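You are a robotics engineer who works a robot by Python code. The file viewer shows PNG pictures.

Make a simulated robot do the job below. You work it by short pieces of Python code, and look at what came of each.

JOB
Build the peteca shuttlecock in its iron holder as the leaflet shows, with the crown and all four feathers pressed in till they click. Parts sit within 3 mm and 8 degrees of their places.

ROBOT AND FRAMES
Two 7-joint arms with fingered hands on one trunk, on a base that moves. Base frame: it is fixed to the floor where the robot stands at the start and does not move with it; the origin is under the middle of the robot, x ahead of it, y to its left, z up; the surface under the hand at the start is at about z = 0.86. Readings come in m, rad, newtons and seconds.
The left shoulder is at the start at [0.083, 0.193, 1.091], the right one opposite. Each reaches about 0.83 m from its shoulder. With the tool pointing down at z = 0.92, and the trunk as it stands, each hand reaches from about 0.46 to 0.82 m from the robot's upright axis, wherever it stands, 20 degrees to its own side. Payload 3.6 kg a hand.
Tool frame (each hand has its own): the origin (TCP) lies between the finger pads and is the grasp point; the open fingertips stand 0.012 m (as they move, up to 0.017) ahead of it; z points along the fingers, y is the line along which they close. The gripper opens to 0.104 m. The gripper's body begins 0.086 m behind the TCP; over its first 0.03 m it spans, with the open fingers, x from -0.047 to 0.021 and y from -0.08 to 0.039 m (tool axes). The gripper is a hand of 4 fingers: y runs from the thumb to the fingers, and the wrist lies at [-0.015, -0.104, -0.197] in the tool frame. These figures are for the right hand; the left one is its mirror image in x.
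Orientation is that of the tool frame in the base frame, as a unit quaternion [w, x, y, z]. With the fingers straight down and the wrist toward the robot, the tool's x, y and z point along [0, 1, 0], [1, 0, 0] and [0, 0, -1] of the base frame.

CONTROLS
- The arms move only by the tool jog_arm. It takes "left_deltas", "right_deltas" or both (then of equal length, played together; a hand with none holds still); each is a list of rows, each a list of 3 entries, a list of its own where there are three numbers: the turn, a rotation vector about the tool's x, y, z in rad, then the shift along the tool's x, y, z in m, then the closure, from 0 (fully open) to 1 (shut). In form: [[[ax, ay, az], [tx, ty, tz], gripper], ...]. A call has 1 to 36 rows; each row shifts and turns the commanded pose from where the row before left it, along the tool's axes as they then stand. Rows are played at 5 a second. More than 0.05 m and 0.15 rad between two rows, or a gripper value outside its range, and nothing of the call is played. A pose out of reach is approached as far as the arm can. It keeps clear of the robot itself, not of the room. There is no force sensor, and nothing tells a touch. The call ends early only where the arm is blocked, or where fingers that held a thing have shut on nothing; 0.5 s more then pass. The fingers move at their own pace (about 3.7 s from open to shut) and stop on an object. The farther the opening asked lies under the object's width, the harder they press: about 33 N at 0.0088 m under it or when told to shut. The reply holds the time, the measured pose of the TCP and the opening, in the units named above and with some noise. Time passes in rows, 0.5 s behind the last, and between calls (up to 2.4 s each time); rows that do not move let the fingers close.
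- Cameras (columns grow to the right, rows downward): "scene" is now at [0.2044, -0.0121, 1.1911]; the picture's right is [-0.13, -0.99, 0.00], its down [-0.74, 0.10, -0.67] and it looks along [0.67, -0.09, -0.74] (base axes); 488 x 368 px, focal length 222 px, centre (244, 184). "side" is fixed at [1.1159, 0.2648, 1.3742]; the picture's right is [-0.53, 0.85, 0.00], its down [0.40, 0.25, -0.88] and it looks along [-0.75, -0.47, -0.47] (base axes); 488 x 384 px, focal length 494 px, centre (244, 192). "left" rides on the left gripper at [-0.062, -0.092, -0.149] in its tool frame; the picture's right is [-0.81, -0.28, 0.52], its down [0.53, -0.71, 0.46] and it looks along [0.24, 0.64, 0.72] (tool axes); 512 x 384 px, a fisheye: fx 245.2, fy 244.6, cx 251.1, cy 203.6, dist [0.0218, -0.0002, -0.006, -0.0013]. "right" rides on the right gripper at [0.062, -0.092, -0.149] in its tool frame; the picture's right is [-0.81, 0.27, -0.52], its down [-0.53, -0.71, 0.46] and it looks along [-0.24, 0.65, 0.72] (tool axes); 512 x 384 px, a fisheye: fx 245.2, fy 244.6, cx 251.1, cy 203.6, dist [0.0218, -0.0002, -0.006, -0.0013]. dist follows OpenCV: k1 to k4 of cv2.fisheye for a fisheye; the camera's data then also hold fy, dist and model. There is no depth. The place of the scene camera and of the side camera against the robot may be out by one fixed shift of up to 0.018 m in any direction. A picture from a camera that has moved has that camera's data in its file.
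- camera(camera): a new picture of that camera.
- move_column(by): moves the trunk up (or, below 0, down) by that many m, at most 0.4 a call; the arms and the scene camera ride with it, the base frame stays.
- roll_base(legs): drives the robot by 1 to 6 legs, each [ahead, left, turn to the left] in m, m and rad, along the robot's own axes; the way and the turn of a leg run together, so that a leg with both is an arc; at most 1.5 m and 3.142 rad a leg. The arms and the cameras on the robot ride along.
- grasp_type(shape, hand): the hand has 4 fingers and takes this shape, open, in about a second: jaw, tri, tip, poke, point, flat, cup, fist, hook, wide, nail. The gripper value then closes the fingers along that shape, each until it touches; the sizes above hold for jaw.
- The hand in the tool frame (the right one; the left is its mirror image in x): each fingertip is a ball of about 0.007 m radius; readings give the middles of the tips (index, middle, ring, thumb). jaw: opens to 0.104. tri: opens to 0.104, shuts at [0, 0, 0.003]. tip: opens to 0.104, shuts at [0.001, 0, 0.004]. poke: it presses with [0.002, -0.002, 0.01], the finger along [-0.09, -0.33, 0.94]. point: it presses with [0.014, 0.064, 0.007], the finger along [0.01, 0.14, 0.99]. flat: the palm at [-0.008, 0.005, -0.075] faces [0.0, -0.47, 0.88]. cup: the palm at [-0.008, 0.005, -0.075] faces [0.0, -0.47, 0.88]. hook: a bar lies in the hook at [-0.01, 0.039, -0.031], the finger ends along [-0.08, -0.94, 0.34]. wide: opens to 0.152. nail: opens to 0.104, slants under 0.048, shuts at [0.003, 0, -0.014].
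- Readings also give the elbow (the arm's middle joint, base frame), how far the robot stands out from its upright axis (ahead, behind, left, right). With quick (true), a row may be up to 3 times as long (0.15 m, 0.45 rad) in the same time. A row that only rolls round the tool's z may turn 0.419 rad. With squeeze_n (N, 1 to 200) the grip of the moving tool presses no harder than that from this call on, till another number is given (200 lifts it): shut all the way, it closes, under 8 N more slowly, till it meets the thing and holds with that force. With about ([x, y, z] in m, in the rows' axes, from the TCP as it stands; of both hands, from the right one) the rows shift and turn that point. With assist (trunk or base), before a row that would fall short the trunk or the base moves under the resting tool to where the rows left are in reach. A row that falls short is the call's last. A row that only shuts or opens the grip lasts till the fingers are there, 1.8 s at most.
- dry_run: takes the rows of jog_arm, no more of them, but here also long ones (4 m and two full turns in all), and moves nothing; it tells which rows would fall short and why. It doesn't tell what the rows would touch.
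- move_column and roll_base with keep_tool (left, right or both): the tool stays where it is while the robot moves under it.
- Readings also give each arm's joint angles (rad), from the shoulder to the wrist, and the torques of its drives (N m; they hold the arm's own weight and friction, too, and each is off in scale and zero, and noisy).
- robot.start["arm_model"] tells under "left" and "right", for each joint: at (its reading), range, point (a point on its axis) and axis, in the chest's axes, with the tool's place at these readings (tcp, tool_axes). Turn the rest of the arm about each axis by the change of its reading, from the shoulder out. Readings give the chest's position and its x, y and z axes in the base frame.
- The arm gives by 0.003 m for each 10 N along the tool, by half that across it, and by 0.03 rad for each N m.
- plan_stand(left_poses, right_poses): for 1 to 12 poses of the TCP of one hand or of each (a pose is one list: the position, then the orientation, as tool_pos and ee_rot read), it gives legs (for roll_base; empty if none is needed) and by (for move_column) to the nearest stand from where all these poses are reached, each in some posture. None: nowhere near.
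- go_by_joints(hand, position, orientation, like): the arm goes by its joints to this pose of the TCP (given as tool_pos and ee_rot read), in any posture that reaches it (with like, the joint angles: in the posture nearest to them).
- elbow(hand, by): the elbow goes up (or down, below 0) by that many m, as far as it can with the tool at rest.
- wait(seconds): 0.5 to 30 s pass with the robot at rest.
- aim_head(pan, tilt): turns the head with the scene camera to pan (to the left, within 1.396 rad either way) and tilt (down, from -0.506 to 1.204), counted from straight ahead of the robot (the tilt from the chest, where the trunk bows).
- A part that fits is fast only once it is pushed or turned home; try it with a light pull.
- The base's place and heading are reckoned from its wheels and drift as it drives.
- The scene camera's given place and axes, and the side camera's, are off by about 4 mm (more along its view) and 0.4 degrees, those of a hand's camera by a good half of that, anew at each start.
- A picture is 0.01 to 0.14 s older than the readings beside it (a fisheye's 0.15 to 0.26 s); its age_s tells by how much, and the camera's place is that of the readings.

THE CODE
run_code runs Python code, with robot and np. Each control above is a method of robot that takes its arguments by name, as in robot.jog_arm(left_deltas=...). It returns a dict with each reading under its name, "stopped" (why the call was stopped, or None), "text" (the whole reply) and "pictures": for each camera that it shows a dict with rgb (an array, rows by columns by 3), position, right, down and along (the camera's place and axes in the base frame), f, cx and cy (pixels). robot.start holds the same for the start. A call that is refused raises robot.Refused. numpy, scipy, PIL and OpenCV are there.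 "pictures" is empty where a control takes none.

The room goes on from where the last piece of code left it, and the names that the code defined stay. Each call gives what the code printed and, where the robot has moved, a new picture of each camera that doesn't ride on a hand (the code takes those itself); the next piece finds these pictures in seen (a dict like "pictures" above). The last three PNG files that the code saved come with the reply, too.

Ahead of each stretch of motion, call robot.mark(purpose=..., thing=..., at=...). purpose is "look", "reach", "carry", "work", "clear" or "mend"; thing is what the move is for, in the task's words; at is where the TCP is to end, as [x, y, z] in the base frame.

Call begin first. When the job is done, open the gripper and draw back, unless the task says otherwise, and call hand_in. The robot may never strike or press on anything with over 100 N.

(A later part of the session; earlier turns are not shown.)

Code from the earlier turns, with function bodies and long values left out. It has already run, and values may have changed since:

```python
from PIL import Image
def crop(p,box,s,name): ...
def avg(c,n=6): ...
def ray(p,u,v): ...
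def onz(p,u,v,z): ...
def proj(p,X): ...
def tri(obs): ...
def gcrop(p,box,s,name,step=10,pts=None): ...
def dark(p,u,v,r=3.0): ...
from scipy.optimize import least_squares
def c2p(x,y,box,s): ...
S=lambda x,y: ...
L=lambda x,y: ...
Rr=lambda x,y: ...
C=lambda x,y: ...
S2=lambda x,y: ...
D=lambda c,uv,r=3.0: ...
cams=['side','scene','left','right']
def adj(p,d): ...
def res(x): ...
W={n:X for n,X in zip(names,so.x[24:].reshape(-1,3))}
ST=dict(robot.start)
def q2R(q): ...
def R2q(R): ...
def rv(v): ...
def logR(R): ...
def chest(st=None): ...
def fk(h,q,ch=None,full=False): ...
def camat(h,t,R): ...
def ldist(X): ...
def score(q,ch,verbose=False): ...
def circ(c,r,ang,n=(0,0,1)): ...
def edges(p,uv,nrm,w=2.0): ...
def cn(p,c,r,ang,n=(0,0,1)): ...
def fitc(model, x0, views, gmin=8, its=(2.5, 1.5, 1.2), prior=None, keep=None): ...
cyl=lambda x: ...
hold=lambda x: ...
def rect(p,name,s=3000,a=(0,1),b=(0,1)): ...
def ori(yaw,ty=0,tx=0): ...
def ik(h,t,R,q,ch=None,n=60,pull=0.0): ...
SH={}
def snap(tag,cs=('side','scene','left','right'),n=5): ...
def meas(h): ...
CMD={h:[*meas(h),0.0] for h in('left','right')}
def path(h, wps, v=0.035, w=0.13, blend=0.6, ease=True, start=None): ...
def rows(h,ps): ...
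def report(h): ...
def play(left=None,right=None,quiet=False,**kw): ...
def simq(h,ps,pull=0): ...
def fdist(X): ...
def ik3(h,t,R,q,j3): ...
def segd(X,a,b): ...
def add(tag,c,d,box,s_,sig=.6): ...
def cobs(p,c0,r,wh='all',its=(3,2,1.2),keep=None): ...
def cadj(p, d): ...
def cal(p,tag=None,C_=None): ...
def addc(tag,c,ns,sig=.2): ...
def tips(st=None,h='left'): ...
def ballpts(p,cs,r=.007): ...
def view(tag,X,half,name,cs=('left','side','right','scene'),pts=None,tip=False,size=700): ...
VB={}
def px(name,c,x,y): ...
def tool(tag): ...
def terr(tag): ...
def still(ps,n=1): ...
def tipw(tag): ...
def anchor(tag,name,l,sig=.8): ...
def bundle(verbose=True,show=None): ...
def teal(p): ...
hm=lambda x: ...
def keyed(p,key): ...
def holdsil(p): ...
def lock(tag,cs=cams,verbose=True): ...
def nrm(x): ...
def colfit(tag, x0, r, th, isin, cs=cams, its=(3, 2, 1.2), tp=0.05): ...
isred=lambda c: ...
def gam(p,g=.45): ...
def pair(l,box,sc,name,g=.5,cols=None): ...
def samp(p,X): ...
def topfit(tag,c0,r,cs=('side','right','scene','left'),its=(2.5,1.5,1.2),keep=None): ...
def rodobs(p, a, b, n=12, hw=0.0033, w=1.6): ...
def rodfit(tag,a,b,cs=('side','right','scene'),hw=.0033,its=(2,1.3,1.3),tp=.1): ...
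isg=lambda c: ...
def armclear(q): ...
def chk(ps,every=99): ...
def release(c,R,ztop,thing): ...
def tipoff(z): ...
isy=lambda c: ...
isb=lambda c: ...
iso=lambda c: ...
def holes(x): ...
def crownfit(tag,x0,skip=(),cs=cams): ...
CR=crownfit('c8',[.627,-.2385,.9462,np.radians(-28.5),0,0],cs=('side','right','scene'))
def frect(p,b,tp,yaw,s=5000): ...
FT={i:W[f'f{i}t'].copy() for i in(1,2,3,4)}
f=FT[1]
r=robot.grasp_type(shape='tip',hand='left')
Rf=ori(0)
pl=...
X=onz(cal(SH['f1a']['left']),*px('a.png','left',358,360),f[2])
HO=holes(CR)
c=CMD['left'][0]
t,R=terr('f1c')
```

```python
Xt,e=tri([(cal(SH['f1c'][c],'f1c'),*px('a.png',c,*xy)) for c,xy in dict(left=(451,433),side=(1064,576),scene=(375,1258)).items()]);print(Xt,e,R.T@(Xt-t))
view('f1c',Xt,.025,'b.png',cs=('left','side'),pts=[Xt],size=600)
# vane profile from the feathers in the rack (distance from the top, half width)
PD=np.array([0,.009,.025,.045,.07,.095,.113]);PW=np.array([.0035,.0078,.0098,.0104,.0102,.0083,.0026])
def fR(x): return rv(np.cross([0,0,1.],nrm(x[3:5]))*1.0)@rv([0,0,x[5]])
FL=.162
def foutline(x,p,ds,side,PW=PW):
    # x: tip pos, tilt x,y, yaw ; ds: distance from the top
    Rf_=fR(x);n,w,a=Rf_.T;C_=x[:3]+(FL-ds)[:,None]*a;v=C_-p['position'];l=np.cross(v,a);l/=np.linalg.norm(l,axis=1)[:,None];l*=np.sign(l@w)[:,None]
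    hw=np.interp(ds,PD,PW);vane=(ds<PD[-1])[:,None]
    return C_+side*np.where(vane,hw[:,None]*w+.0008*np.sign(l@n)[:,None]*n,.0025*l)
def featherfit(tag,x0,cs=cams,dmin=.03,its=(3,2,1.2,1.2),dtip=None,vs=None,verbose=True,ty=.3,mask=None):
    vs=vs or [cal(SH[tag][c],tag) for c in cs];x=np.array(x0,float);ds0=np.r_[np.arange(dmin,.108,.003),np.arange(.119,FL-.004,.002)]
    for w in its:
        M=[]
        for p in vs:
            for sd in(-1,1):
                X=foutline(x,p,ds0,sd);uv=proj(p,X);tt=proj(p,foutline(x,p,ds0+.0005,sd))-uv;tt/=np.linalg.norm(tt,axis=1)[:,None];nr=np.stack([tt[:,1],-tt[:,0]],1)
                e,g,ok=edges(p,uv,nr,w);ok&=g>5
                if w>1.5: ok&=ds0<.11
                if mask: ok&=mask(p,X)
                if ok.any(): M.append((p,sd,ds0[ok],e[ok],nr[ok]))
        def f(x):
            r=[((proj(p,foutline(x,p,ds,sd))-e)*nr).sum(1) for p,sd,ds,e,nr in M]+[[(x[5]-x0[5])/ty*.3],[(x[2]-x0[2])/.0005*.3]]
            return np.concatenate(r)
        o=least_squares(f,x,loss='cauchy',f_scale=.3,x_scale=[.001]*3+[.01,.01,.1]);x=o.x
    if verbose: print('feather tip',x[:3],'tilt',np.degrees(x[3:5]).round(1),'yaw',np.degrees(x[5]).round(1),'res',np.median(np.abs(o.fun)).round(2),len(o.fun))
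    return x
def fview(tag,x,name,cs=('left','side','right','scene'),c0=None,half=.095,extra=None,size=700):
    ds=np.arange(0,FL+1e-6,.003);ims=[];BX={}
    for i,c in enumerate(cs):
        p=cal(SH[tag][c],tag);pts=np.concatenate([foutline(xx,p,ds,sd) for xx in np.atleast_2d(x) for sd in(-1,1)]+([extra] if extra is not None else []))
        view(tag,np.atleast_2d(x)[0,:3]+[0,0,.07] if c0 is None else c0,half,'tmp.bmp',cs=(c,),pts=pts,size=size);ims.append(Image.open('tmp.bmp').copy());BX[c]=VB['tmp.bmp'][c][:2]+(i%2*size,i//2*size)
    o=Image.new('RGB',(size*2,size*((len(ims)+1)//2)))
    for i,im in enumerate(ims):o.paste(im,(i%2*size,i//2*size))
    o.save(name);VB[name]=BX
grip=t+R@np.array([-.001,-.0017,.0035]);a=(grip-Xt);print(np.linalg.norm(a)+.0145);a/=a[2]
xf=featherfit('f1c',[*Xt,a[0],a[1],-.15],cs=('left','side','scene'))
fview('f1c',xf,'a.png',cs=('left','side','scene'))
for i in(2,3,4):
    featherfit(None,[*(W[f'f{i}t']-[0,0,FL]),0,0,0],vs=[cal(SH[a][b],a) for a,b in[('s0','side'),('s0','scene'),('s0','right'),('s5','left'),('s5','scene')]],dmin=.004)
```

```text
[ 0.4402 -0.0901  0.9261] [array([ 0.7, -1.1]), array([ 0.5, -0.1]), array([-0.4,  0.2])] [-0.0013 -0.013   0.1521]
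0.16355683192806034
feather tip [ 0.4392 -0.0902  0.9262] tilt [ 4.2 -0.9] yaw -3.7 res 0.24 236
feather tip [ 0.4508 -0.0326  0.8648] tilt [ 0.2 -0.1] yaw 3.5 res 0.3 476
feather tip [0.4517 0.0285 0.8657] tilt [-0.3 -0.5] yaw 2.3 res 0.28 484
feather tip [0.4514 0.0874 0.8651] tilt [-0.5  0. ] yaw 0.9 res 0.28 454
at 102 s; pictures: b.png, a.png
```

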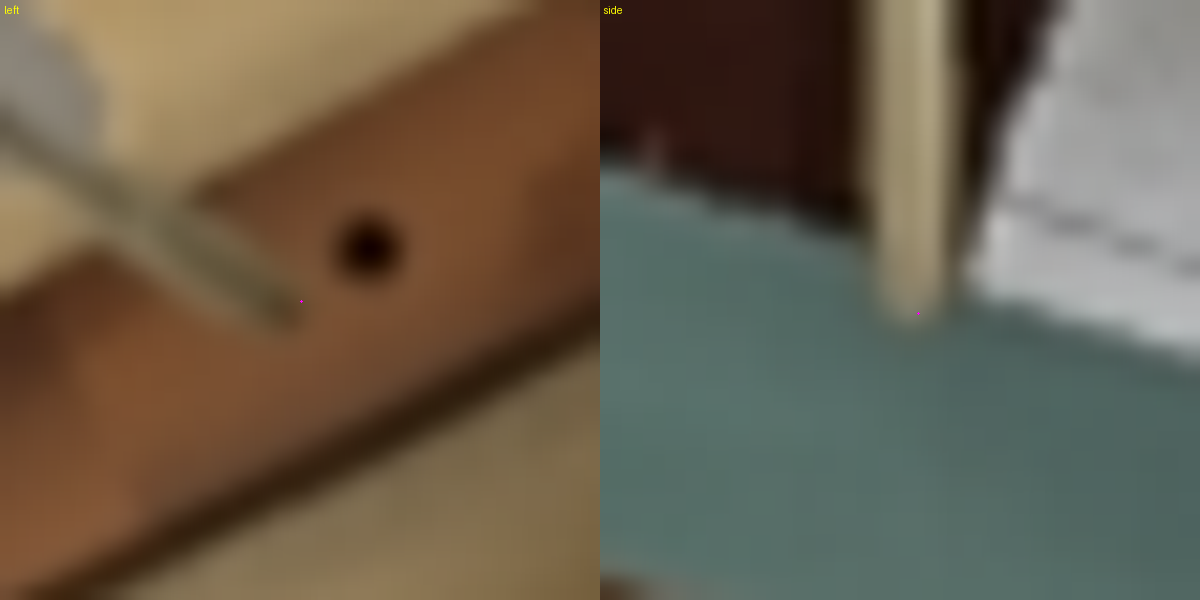

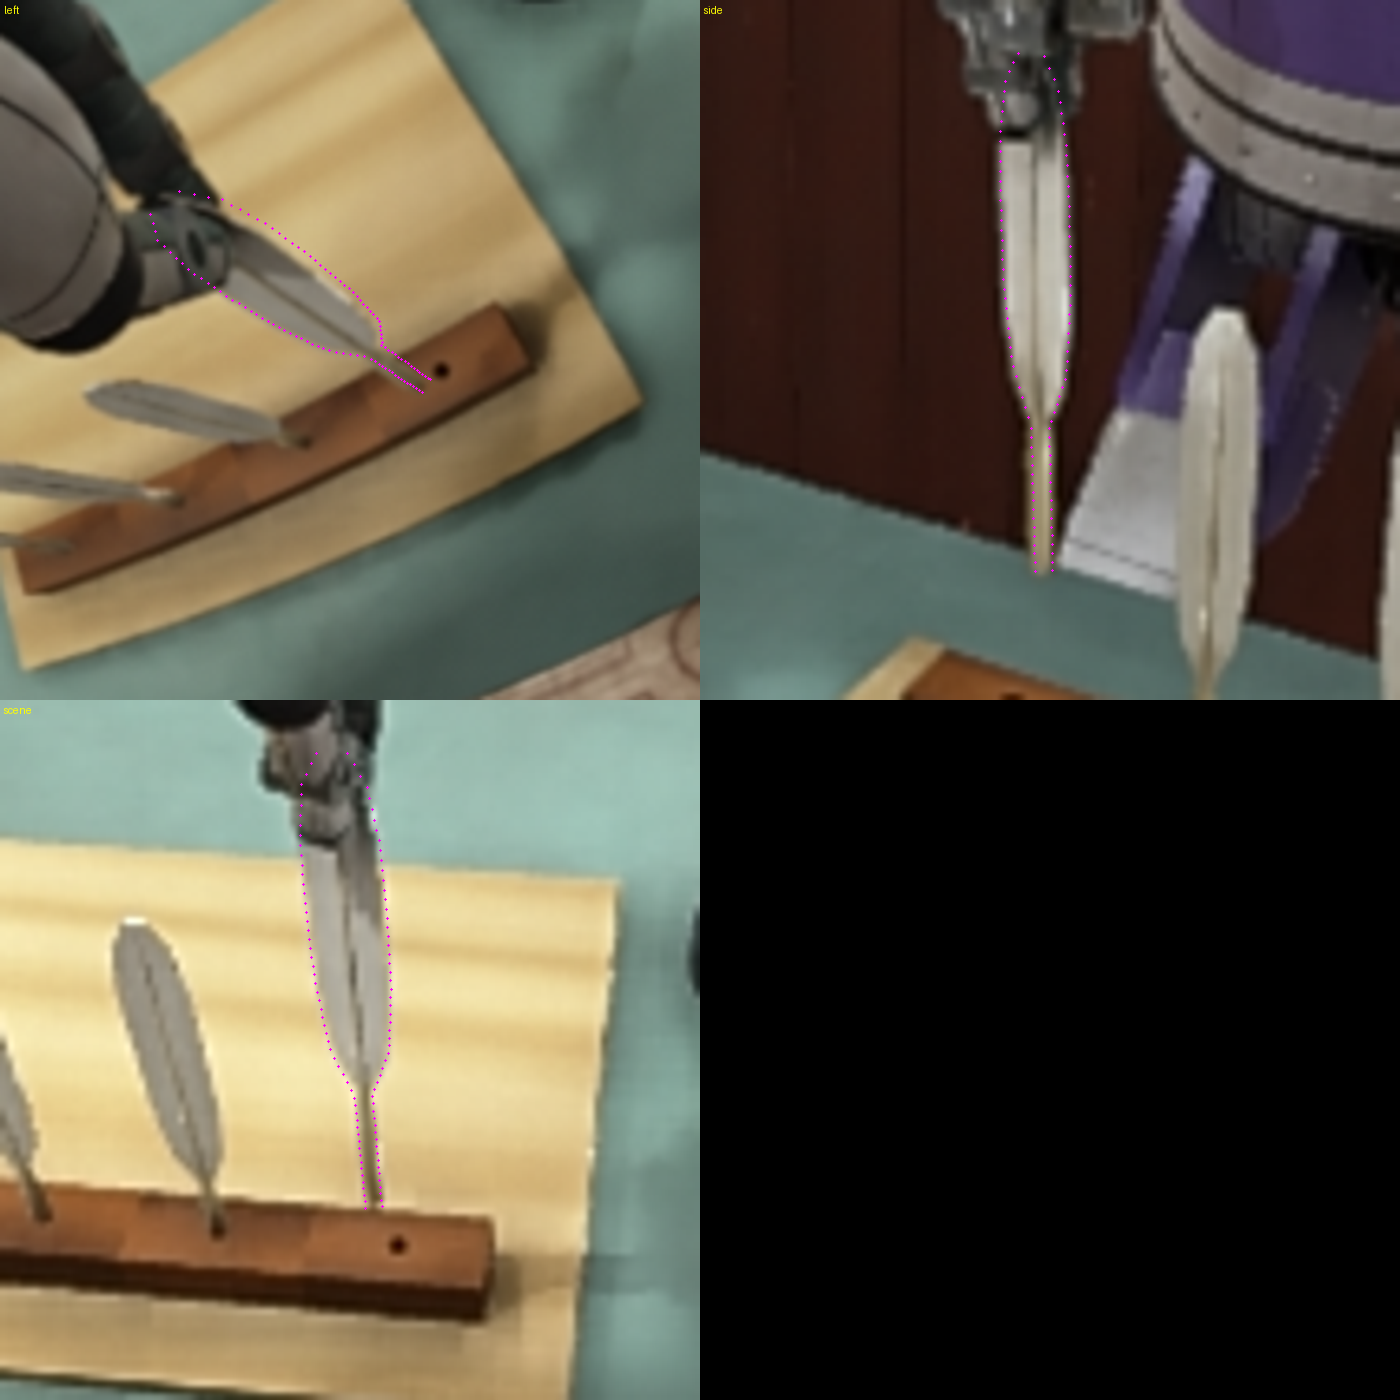

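```python
FL=.1635
PD=np.array([0,.0095,.018,.028,.04,.055,.07,.085,.095,.105,.1145]);PW=np.array([.0035,.0078,.0092,.01,.0104,.0104,.0102,.0094,.0084,.0058,.0026]);QR=.0026;VT=.0008
def foutline(x,p,ds,side,pw=None):
    Rf_=fR(x);n,w,a=Rf_.T;C_=x[:3]+(FL-ds)[:,None]*a;v=C_-p['position'];l=np.cross(v,a);l/=np.linalg.norm(l,axis=1)[:,None];l*=np.sign(l@w)[:,None]
    hw=np.interp(ds,PD,PW if pw is None else pw[:-2]);vane=(ds<PD[-1])[:,None];vt,qr=(VT,QR) if pw is None else pw[-2:]
    return C_+side*np.where(vane,hw[:,None]*w+vt*np.sign(l@n)[:,None]*n,qr*l)
def fedges(x,vs,ds0,w,mask=None):
    M=[]
    for p in vs:
        for sd in(-1,1):
            X=foutline(x,p,ds0,sd);uv=proj(p,X);tt=proj(p,foutline(x,p,ds0+.0005,sd))-uv;tt/=np.linalg.norm(tt,axis=1)[:,None];nr=np.stack([tt[:,1],-tt[:,0]],1)
            e,g,ok=edges(p,uv,nr,w);ok&=(g>5)&(uv.min(1)>3)&(uv[:,0]<p['rgb'].shape[1]-4)&(uv[:,1]<p['rgb'].shape[0]-4)
            if w>1.5: ok&=ds0<.11
            if mask: ok&=mask(p,X)
            if ok.any(): M.append((p,sd,ds0[ok],e[ok],nr[ok],g[ok]))
    return M
vs=[cal(SH[a][b],a) for a,b in[('s0','side'),('s0','scene'),('s0','right'),('s5','left'),('s5','scene'),('f1c','left')]]
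XS=np.array([[*(W[f'f{i}b'][:2]),.866,0,0,0] for i in(2,3,4)]);ds0=np.r_[np.arange(.004,.112,.003),np.arange(.118,.137,.002)]
for w in(1.5,1.2,1.):
    MM=[fedges(x,vs,ds0,w) for x in XS]
    def ff(z):
        xs=z[:18].reshape(3,6);pw=z[18:]
        return np.concatenate([((proj(p,foutline(x,p,ds,sd,pw))-e)*nr).sum(1) for x,M in zip(xs,MM) for p,sd,ds,e,nr,g in M]+[(xs[:,2]-.866)/.00003])
    o=least_squares(ff,np.r_[XS.ravel(),PW,VT,QR],loss='soft_l1',f_scale=.3,x_scale=([.001]*3+[.01,.01,.1])*3+[.001]*13);XS=o.x[:18].reshape(3,6);PW=o.x[18:-2];VT,QR=o.x[-2:]
print(PW,VT,QR,np.median(np.abs(o.fun)));print(XS[:,:3],np.degrees(XS[:,3:]))
def featherfit(tag,x0,cs=cams,dmin=.03,its=(3,2,1.2,1.2),yaws=(-.2,0,.2),mask=None,zs=.0005,verbose=True):
    vs=[cal(SH[tag][c],tag) for c in cs];ds0=np.r_[np.arange(dmin,.108,.003),np.arange(.119,FL-.004,.002)];best=None
    for dy in yaws:
        x=np.array(x0,float);x[5]+=dy
        for w in its:
            M=fedges(x,vs,ds0,w,mask)
            o=least_squares(lambda x:np.concatenate([((proj(p,foutline(x,p,ds,sd))-e)*nr).sum(1) for p,sd,ds,e,nr,g in M]+[[(x[5]-x0[5]),(x[2]-x0[2])/zs*.3]]),x,loss='cauchy',f_scale=.35,x_scale=[.001]*3+[.01,.01,.1]);x=o.x
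        g=np.concatenate([m[5] for m in M]);sc=(np.minimum(g,30)*np.exp(-(o.fun[:-2]/.5)**2)).sum()
        if best is None or sc>best[0]: best=(sc,x,o)
    sc,x,o=best
    if verbose: print('feather tip',x[:3],'tilt',np.degrees(x[3:5]).round(1),'yaw',np.degrees(x[5]).round(1),'res',np.median(np.abs(o.fun)).round(2),len(o.fun),round(sc))
    return x
xf=featherfit('f1c',[*xf[:5],-.22],cs=('left','side','scene'))
fview('f1c',xf,'a.png',cs=('left','side','scene'))
```

```text
[0.0025 0.0075 0.0091 0.0105 0.0106 0.0107 0.0107 0.0101 0.0089 0.0069
 0.0019] 0.0002950055521387939 0.0029722914187764768 0.221437667319435
[[ 0.451  -0.0325  0.866 ]
 [ 0.4504  0.0273  0.866 ]
 [ 0.4511  0.0876  0.866 ]] [[ 0.1185 -0.1255  3.8636]
 [ 0.0498 -0.0032  2.5374]
 [-0.4409 -0.0958 -0.4062]]
feather tip [ 0.4428 -0.0887  0.9272] tilt [ 1.7 -2.1] yaw -4.2 res 0.2 233 4328
at 102 s; pictures: a.png
```

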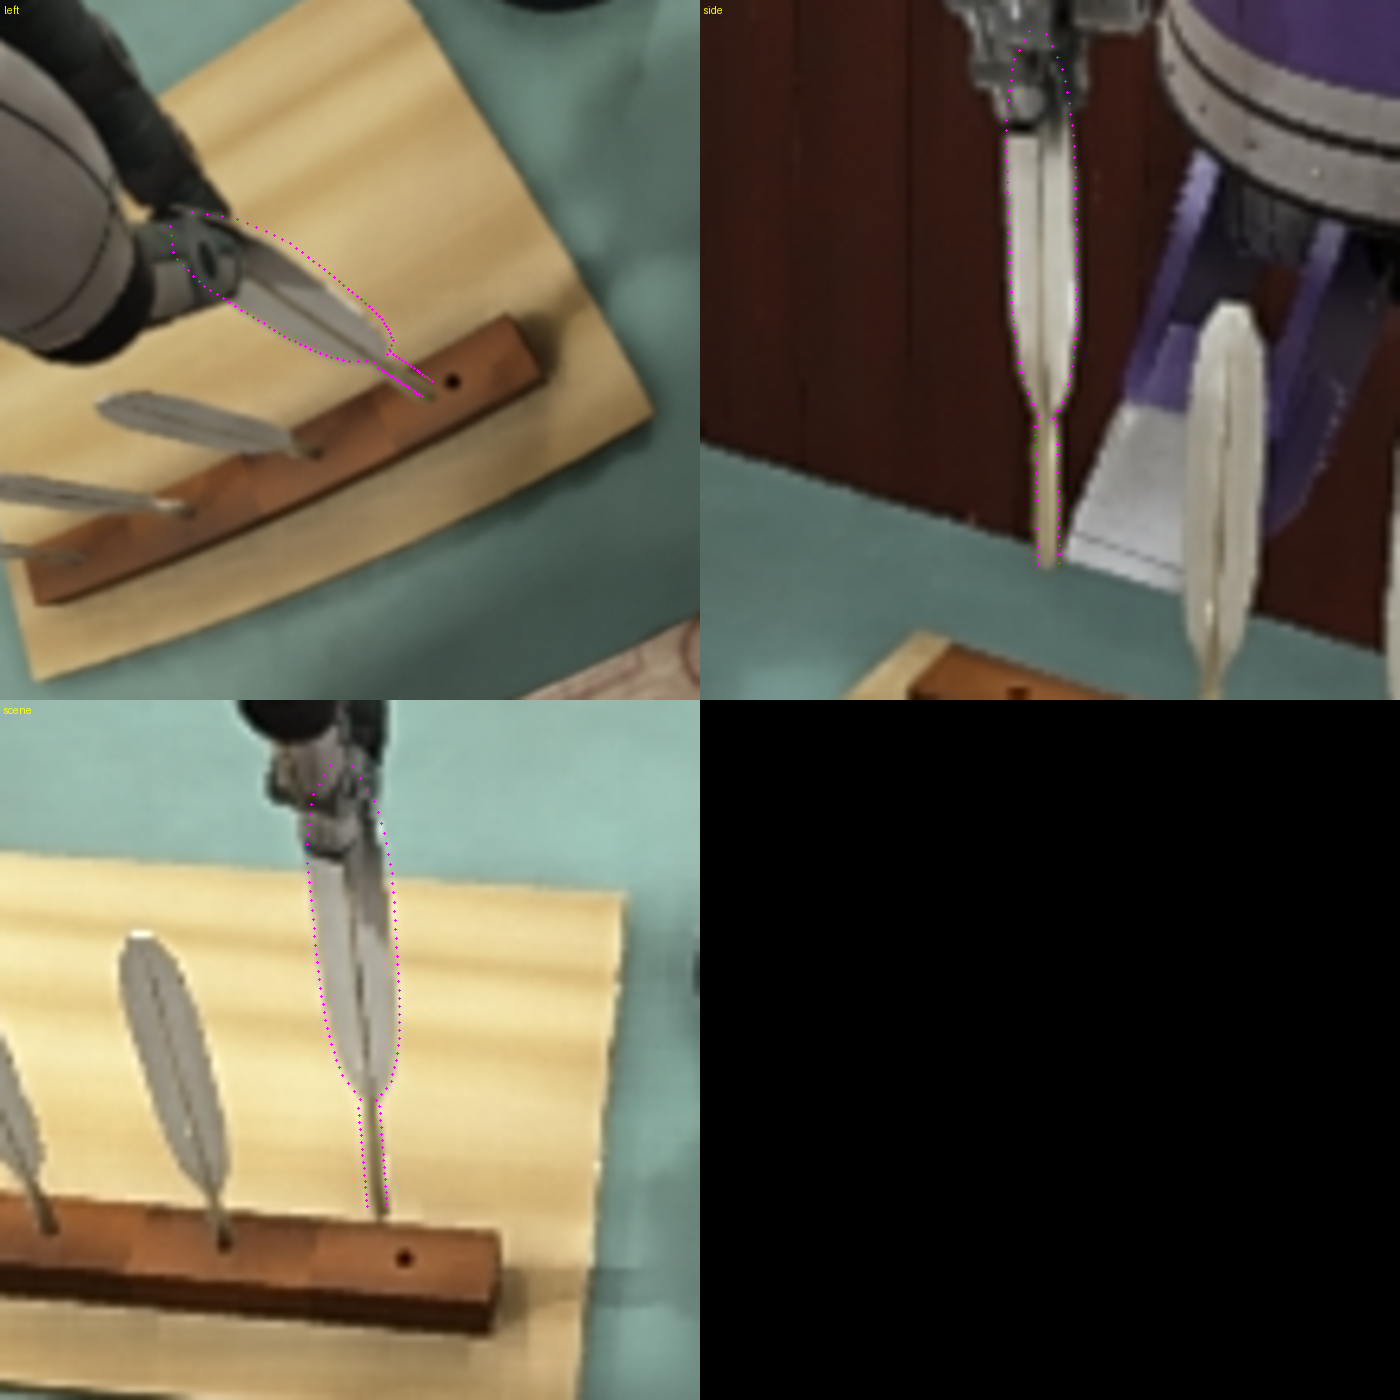

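```python
VT=.0006;PW=PW-.0002;QR=.0028
xf=np.array([.4395,-.0901,.9262,np.radians(4.2),np.radians(-.7),np.radians(-7)])
def inhand(x,t,R): return R.T@(x[:3]-t),R.T@fR(x)
def aim(ih,tip,yaw): Rh=rv([0,0,yaw])@ih[1].T; return np.array(tip)-Rh@ih[0],Rh
ih=inhand(xf,t,R);CR[4:]=0;HO=holes(CR);YAW=CR[3]
tg,RH=aim(ih,HO[2]+[0,0,.008],YAW);c=CMD['left'][0]
pl=path('left',[(c+[.03,-.025,.035],None,None,.025),(tg+[-.008,.008,.016],RH,None,.032),(tg,None,None,.011)]);chk(pl)
play(left=still(pl,2))
s=snap('f1d',n=8);t,R=terr('f1d');lock('f1d')
def pred(ih,t,R):
    Rw=R@ih[1];a=Rw[:,2];return np.r_[t+R@ih[0],a[0]/a[2],a[1]/a[2],np.arctan2(Rw[1,0],Rw[0,0])]
x0=pred(ih,t,R);print(x0);xf=featherfit('f1d',x0)
fview('f1d',xf,'a.png');fview('f1d',xf,'b.png',c0=HO[2]+[0,0,.008],half=.03,extra=HO)
```

```text
12 rows; rack feathers: hand 0.067 cam 0.222 arm 0.204 leaf 0.144 [ 2.46  0.28 -1.79  1.44  1.41 -1.04  0.95] every row is in reach
left t 105.2 pos [ 0.6165 -0.2298  1.1084] err mm [1.5 0.1 1.3] rot err deg [-0.02 -0.26 -0.01] w 0.0 elbow [0.3588, 0.0692, 1.2826] 
   q [2.412, 0.295, -1.724, 1.438, 1.363, -1.087, 0.935] tau [24.96, 1.01, 7.82, -3.31, -0.58, 0.45, -0.15] 
   tips [[-0.003, 0.0032, 0.0045], [0.0089, -0.0029, -0.0582], [0.0246, -0.0036, -0.0652], [-0.0006, -0.0066, 0.0022]]
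f1d tool [ 0.6171 -0.2297  1.1078] err mm [2.1 0.2 0.7] rot [ 0.02 -0.17 -0.13]
lock side [0.16 0.1 ] 74 0.07; lock scene [-0.14 -0.37] 74 0.06; lock left [2.72 0.43] 76 0.08; lock right [-0.07 -2.16] 72 0.25; 
[ 0.6148 -0.2315  0.9551 -0.0029 -0.0004 -0.4419]
feather tip [ 0.6147 -0.2306  0.9561] tilt [ 0.1 -0.2] yaw -27.4 res 0.27 318 5972
at 105 s; pictures: scene, side, a.png, b.png
```

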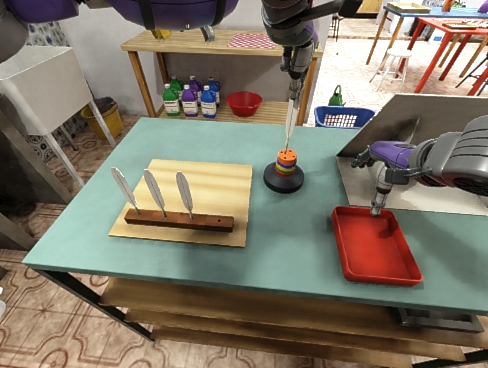

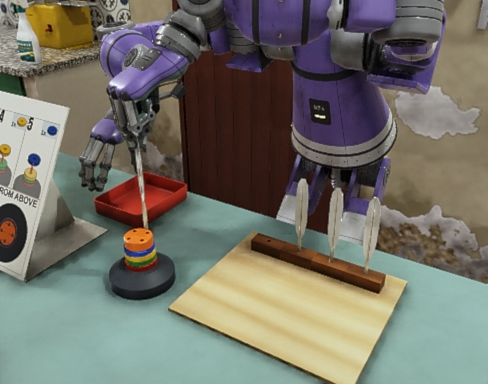

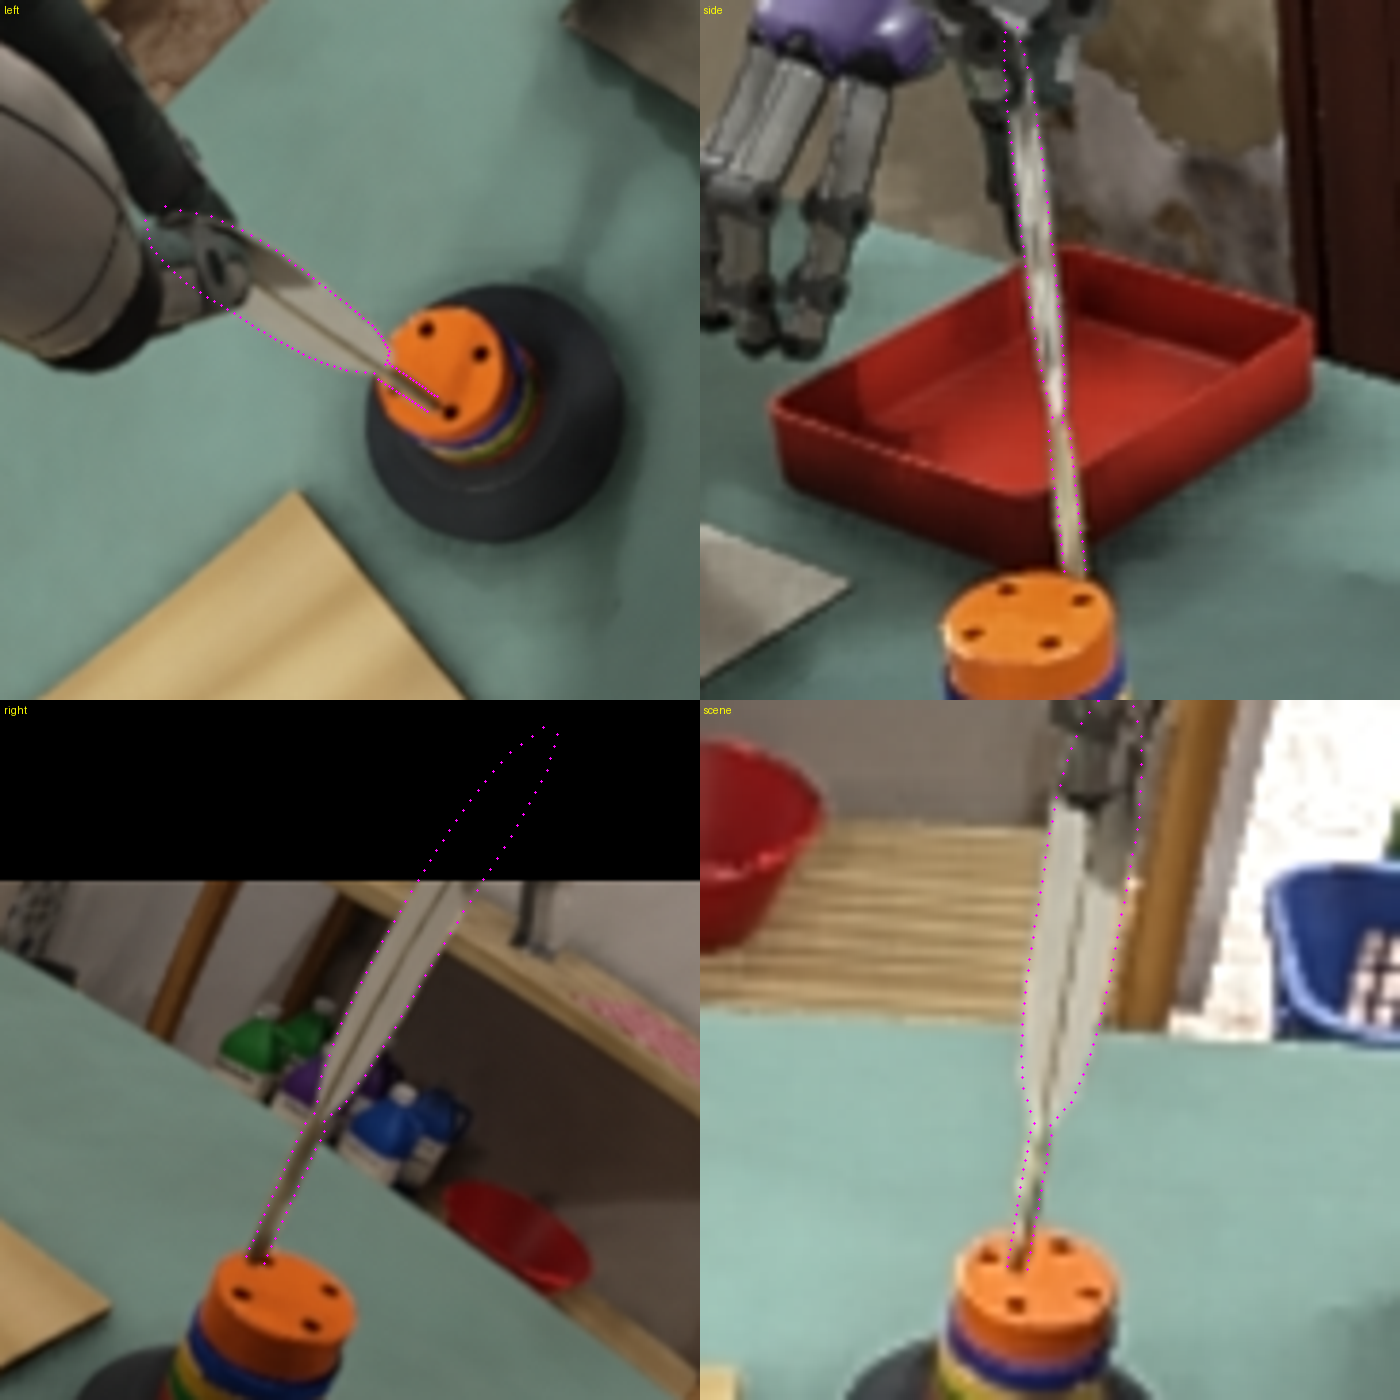

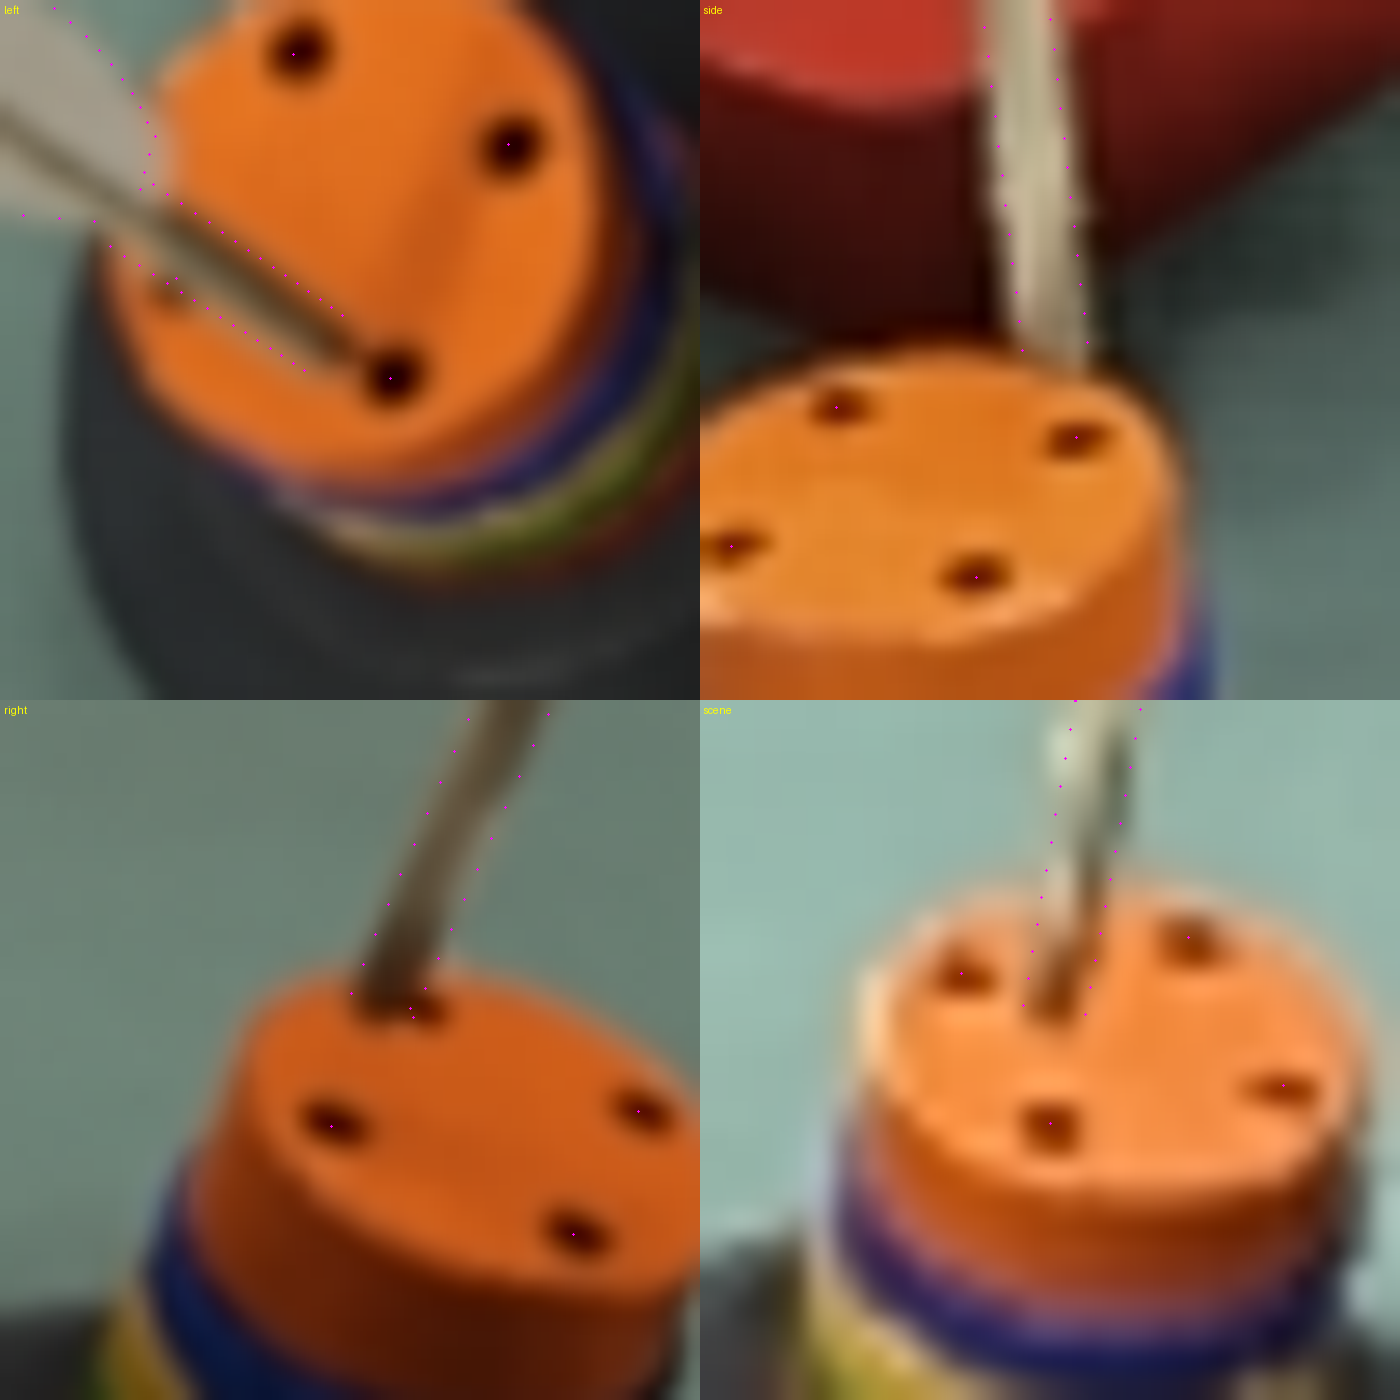

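```python
CR=crownfit('f1d',CR,skip=[('left',1),('left',2),('right',1)]);CR[4:]=0;HO=holes(CR);YAW=CR[3];print(HO[2])
def fmove(xf,tip,yaw=None,level=True):
    # new commanded pose that puts the measured feather at tip, upright
    c,Rc,g=CMD['left'];dR=rv([0,0,xf[5] if yaw is None else yaw])@fR(xf).T if level else np.eye(3)
    return np.array(tip)+dR@(c-xf[:3]),dR@Rc
tg,RH=fmove(xf,HO[2]+[0,0,.0025],YAW)
play(left=still([(tg+[0,0,d],RH,1.0) for d in(.0055,.0035,.0015,0)],2))
s=snap('f1e',n=8);t,R=terr('f1e');lock('f1e')
xf=featherfit('f1e',[*(HO[2]+[0,0,.0025]),0,0,YAW],yaws=(0,));print('off mm',(xf[:3]-HO[2])*1000)
fview('f1e',xf,'b.png',c0=HO[2]+[0,0,.006],half=.022,extra=HO)
```

```text
crown top [ 0.6268 -0.2388  0.9465] ang [-25.6   0.2   0.2] res 0.16
[ 0.6123 -0.2319  0.9465]
left t 106.5 pos [ 0.6122 -0.2325  1.1001] err mm [ 0.  -1.8  0.1] rot err deg [ 0.15 -0.2  -0.18] w 0.0 elbow [0.358, 0.0697, 1.2823] 
   q [2.409, 0.291, -1.735, 1.466, 1.332, -1.1, 1.002] tau [25.44, 2.15, 7.7, -3.29, -0.65, 0.38, -0.14] 
   tips [[-0.003, 0.0032, 0.0045], [0.0089, -0.0029, -0.0582], [0.0246, -0.0036, -0.0652], [-0.0006, -0.0066, 0.0022]]
f1e tool [ 0.6111 -0.2324  1.1002] err mm [-1.  -1.7  0.1] rot [ 0.13  0.   -0.1 ]
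lock side [0.14 0.1 ] 74 0.07; lock scene [-0.08 -0.33] 74 0.08; lock left [-0.44 -0.98] 76 0.17; lock right [ 0.06 -2.08] 72 0.26; 
feather tip [ 0.61   -0.2327  0.9491] tilt [0.4 0. ] yaw -26.0 res 0.31 339 5952
off mm [-2.2961 -0.8093  2.5111]
at 107 s; pictures: scene, side, b.png
```

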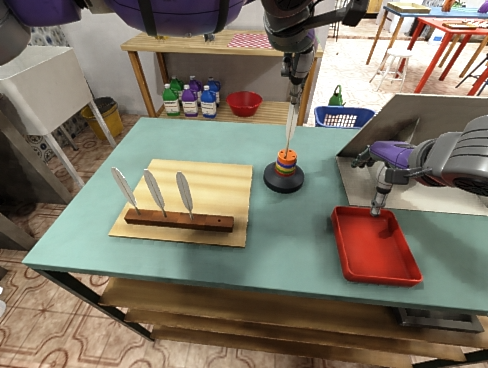

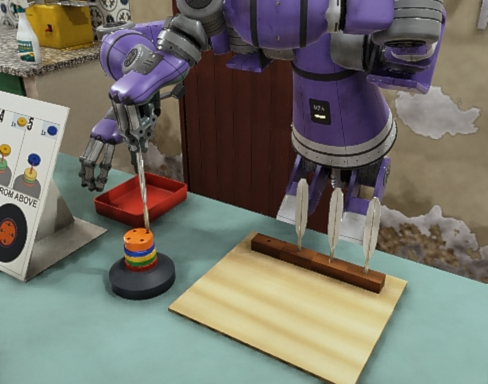

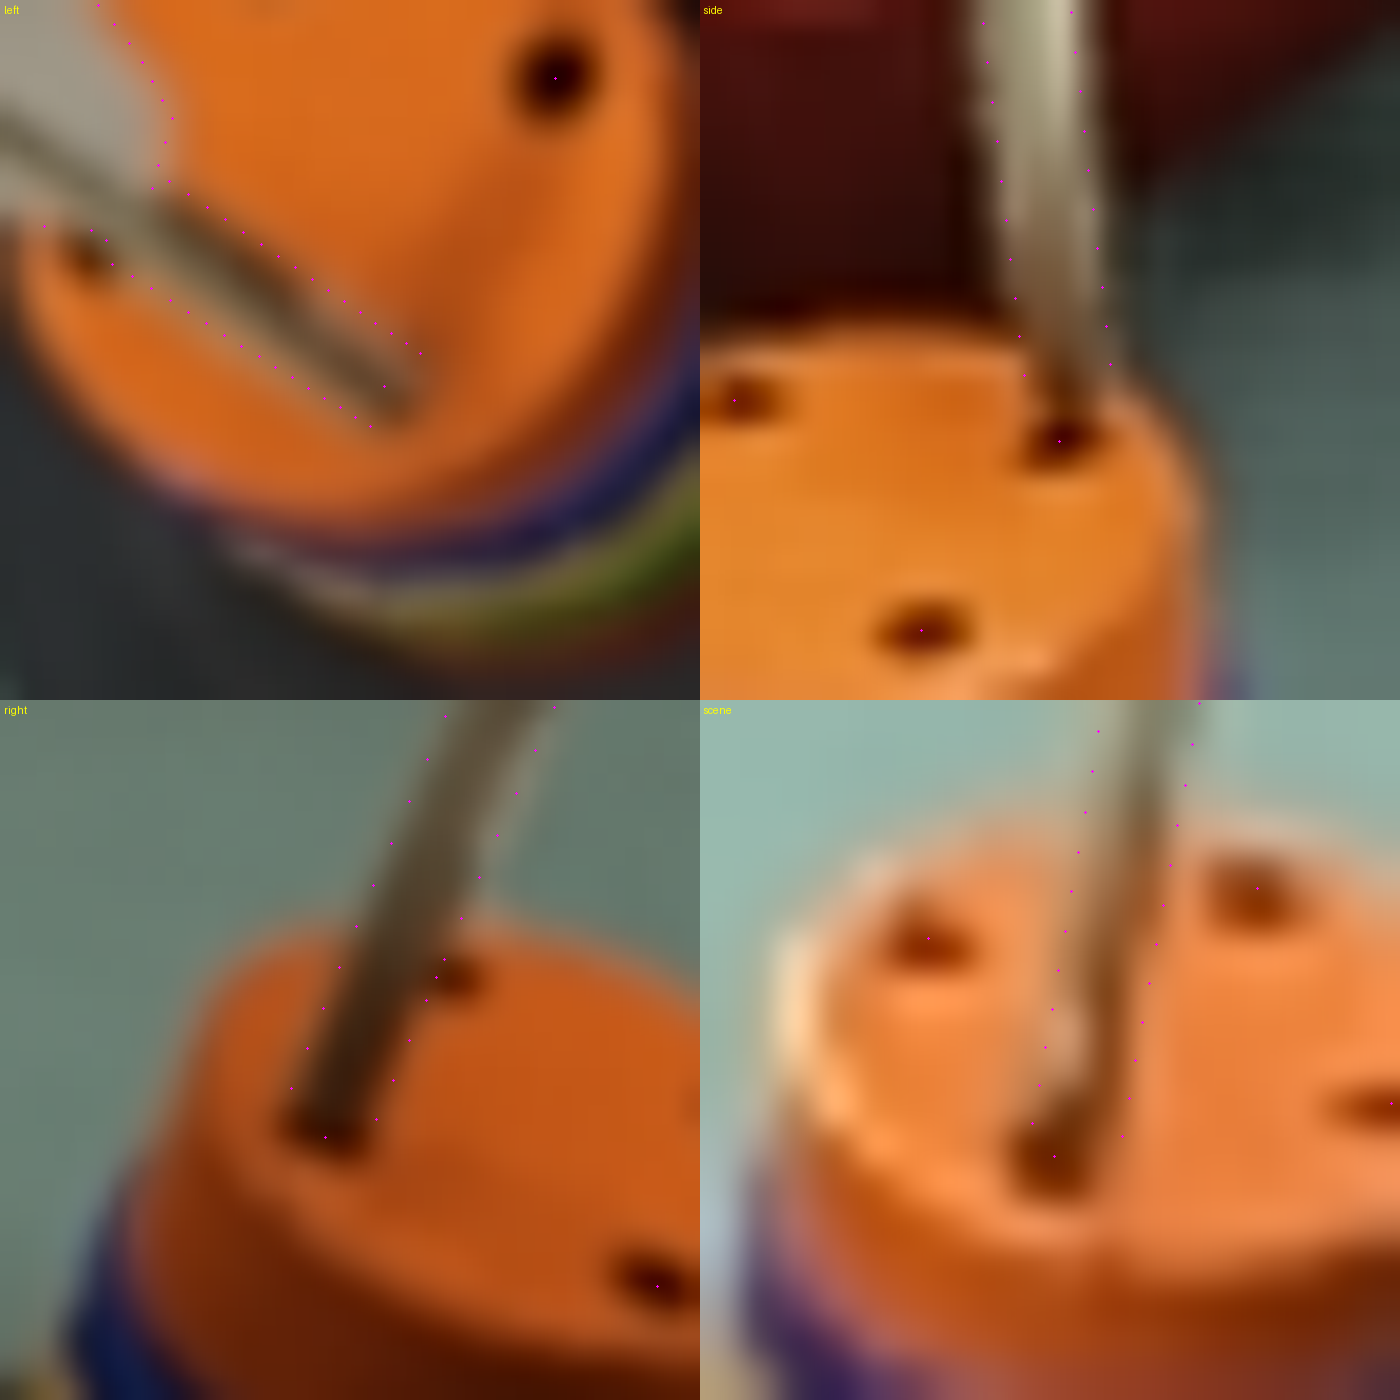

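```python
tg=CMD['left'][0]+[.0013,.0004,-.0003]
play(left=still([(tg,RH,1.0)],2))
s=snap('f1f',n=8);t,R=terr('f1f');lock('f1f')
xf=featherfit('f1f',[*(HO[2]+[0,0,.002]),0,0,YAW],yaws=(0,));print('off mm',(xf[:3]-HO[2])*1000)
fview('f1f',xf,'b.png',c0=HO[2]+[0,0,.006],half=.022,extra=HO,size=560)
```

```text
left t 107.2 pos [ 0.6121 -0.2301  1.1001] err mm [-1.4  0.2  0.4] rot err deg [ 0.15 -0.2  -0.18] w 0.0 elbow [0.3572, 0.0682, 1.2855] 
   q [2.423, 0.288, -1.754, 1.457, 1.347, -1.084, 0.998] tau [24.67, 1.32, 7.71, -3.06, -0.72, 0.33, -0.11] 
   tips [[-0.003, 0.0032, 0.0045], [0.0089, -0.0029, -0.0582], [0.0246, -0.0036, -0.0652], [-0.0006, -0.0066, 0.0022]]
f1f tool [ 0.6135 -0.2317  1.0999] err mm [-0.  -1.3  0.1] rot [ 0.09 -0.05 -0.06]
lock side [0.15 0.11] 74 0.07; lock scene [-0.02 -0.39] 74 0.07; lock left [-0.05 -0.77] 76 0.17; lock right [-0.03 -1.94] 72 0.28; 
feather tip [ 0.6116 -0.2324  0.9493] tilt [0.6 0.2] yaw -25.7 res 0.3 332 6005
off mm [-0.6318 -0.5712  2.7532]
at 107 s; pictures: scene, side, b.png
```

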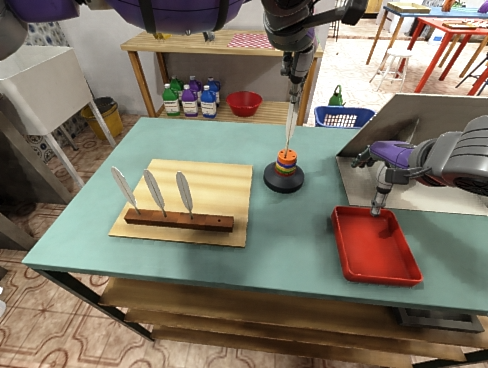

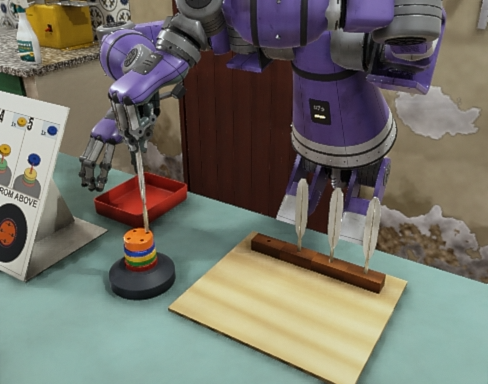

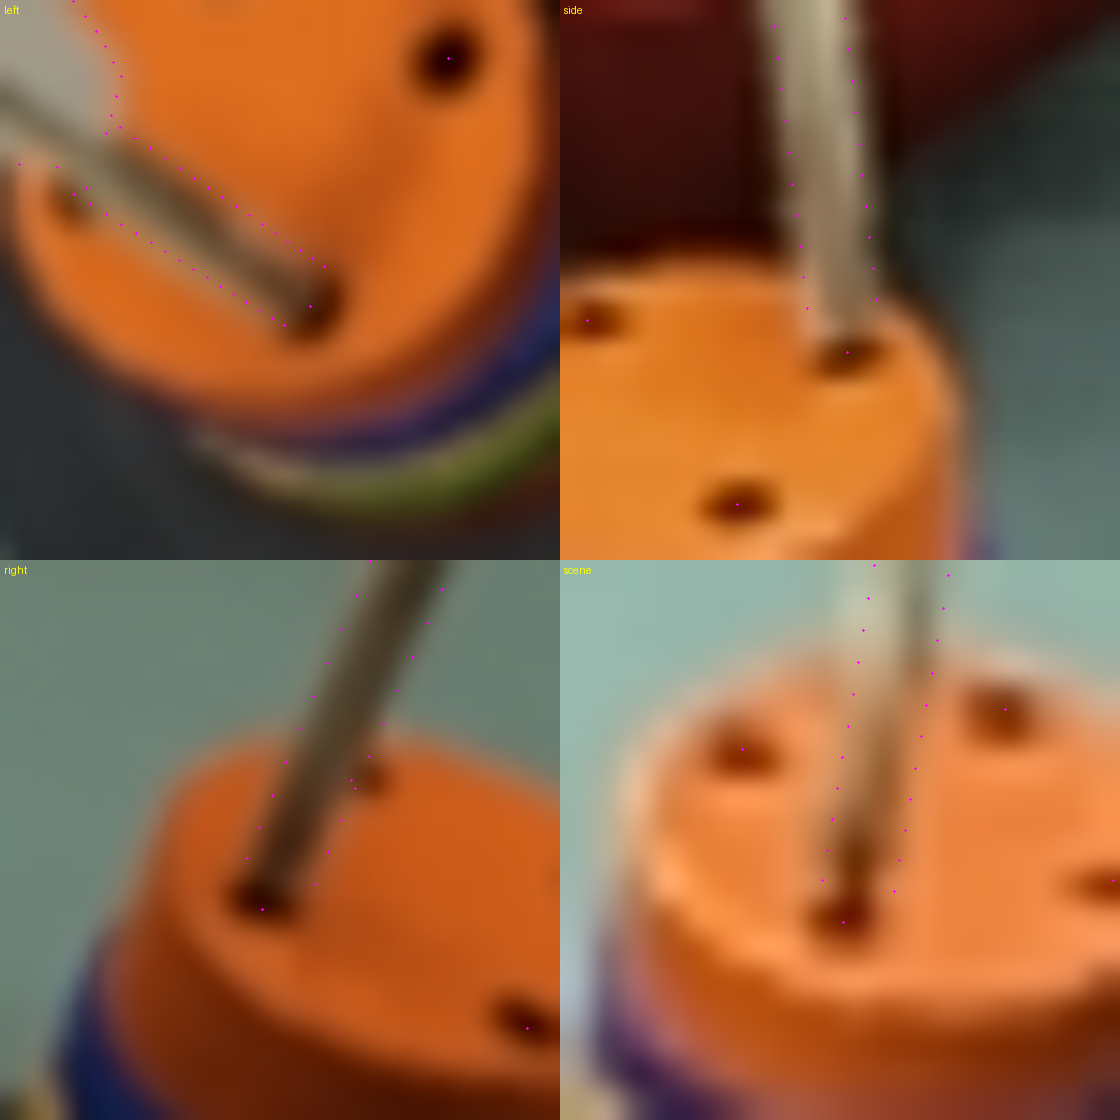

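```python
tg=CMD['left'][0]+[.0004,.0002,0]
play(left=still([(tg-[0,0,d],RH,1.0) for d in(.0008,.0022,.0036,.005,.0065)],1))
s=snap('f1g',n=8);t,R=terr('f1g');lock('f1g')
xf=featherfit('f1g',[*(HO[2]-[0,0,.003]),0,0,YAW],yaws=(0,),zs=.002,mask=lambda p,X:X[:,2]>.951);print('off mm',(xf[:3]-HO[2])*1000)
fview('f1g',xf,'b.png',c0=HO[2]+[0,0,.006],half=.022,extra=HO,size=560)
```

```text
left t 108.5 pos [ 0.613  -0.2309  1.0942] err mm [-0.9 -0.8  1. ] rot err deg [ 0.15 -0.2  -0.18] w 0.0 elbow [0.3559, 0.0689, 1.2826] 
   q [2.412, 0.291, -1.758, 1.468, 1.335, -1.079, 1.009] tau [24.92, 1.11, 7.81, -3.48, -0.73, 0.41, -0.1] 
   tips [[-0.003, 0.0032, 0.0045], [0.0089, -0.0029, -0.0582], [0.0246, -0.0036, -0.0652], [-0.0006, -0.0066, 0.0022]]
f1g tool [ 0.6127 -0.2314  1.0941] err mm [-1.1 -1.3  0.9] rot [-0.02  0.04 -0.04]
lock side [0.15 0.1 ] 74 0.07; lock scene [-0.31 -0.5 ] 74 0.07; lock left [-0.96 -0.51] 75 0.16; lock right [ 0.03 -2.22] 73 0.25; 
feather tip [ 0.6123 -0.2309  0.9429] tilt [-0.1 -0.4] yaw -25.4 res 0.2 305 5691
off mm [ 0.0237  0.9731 -3.6589]
at 109 s; pictures: scene, side, b.png
```

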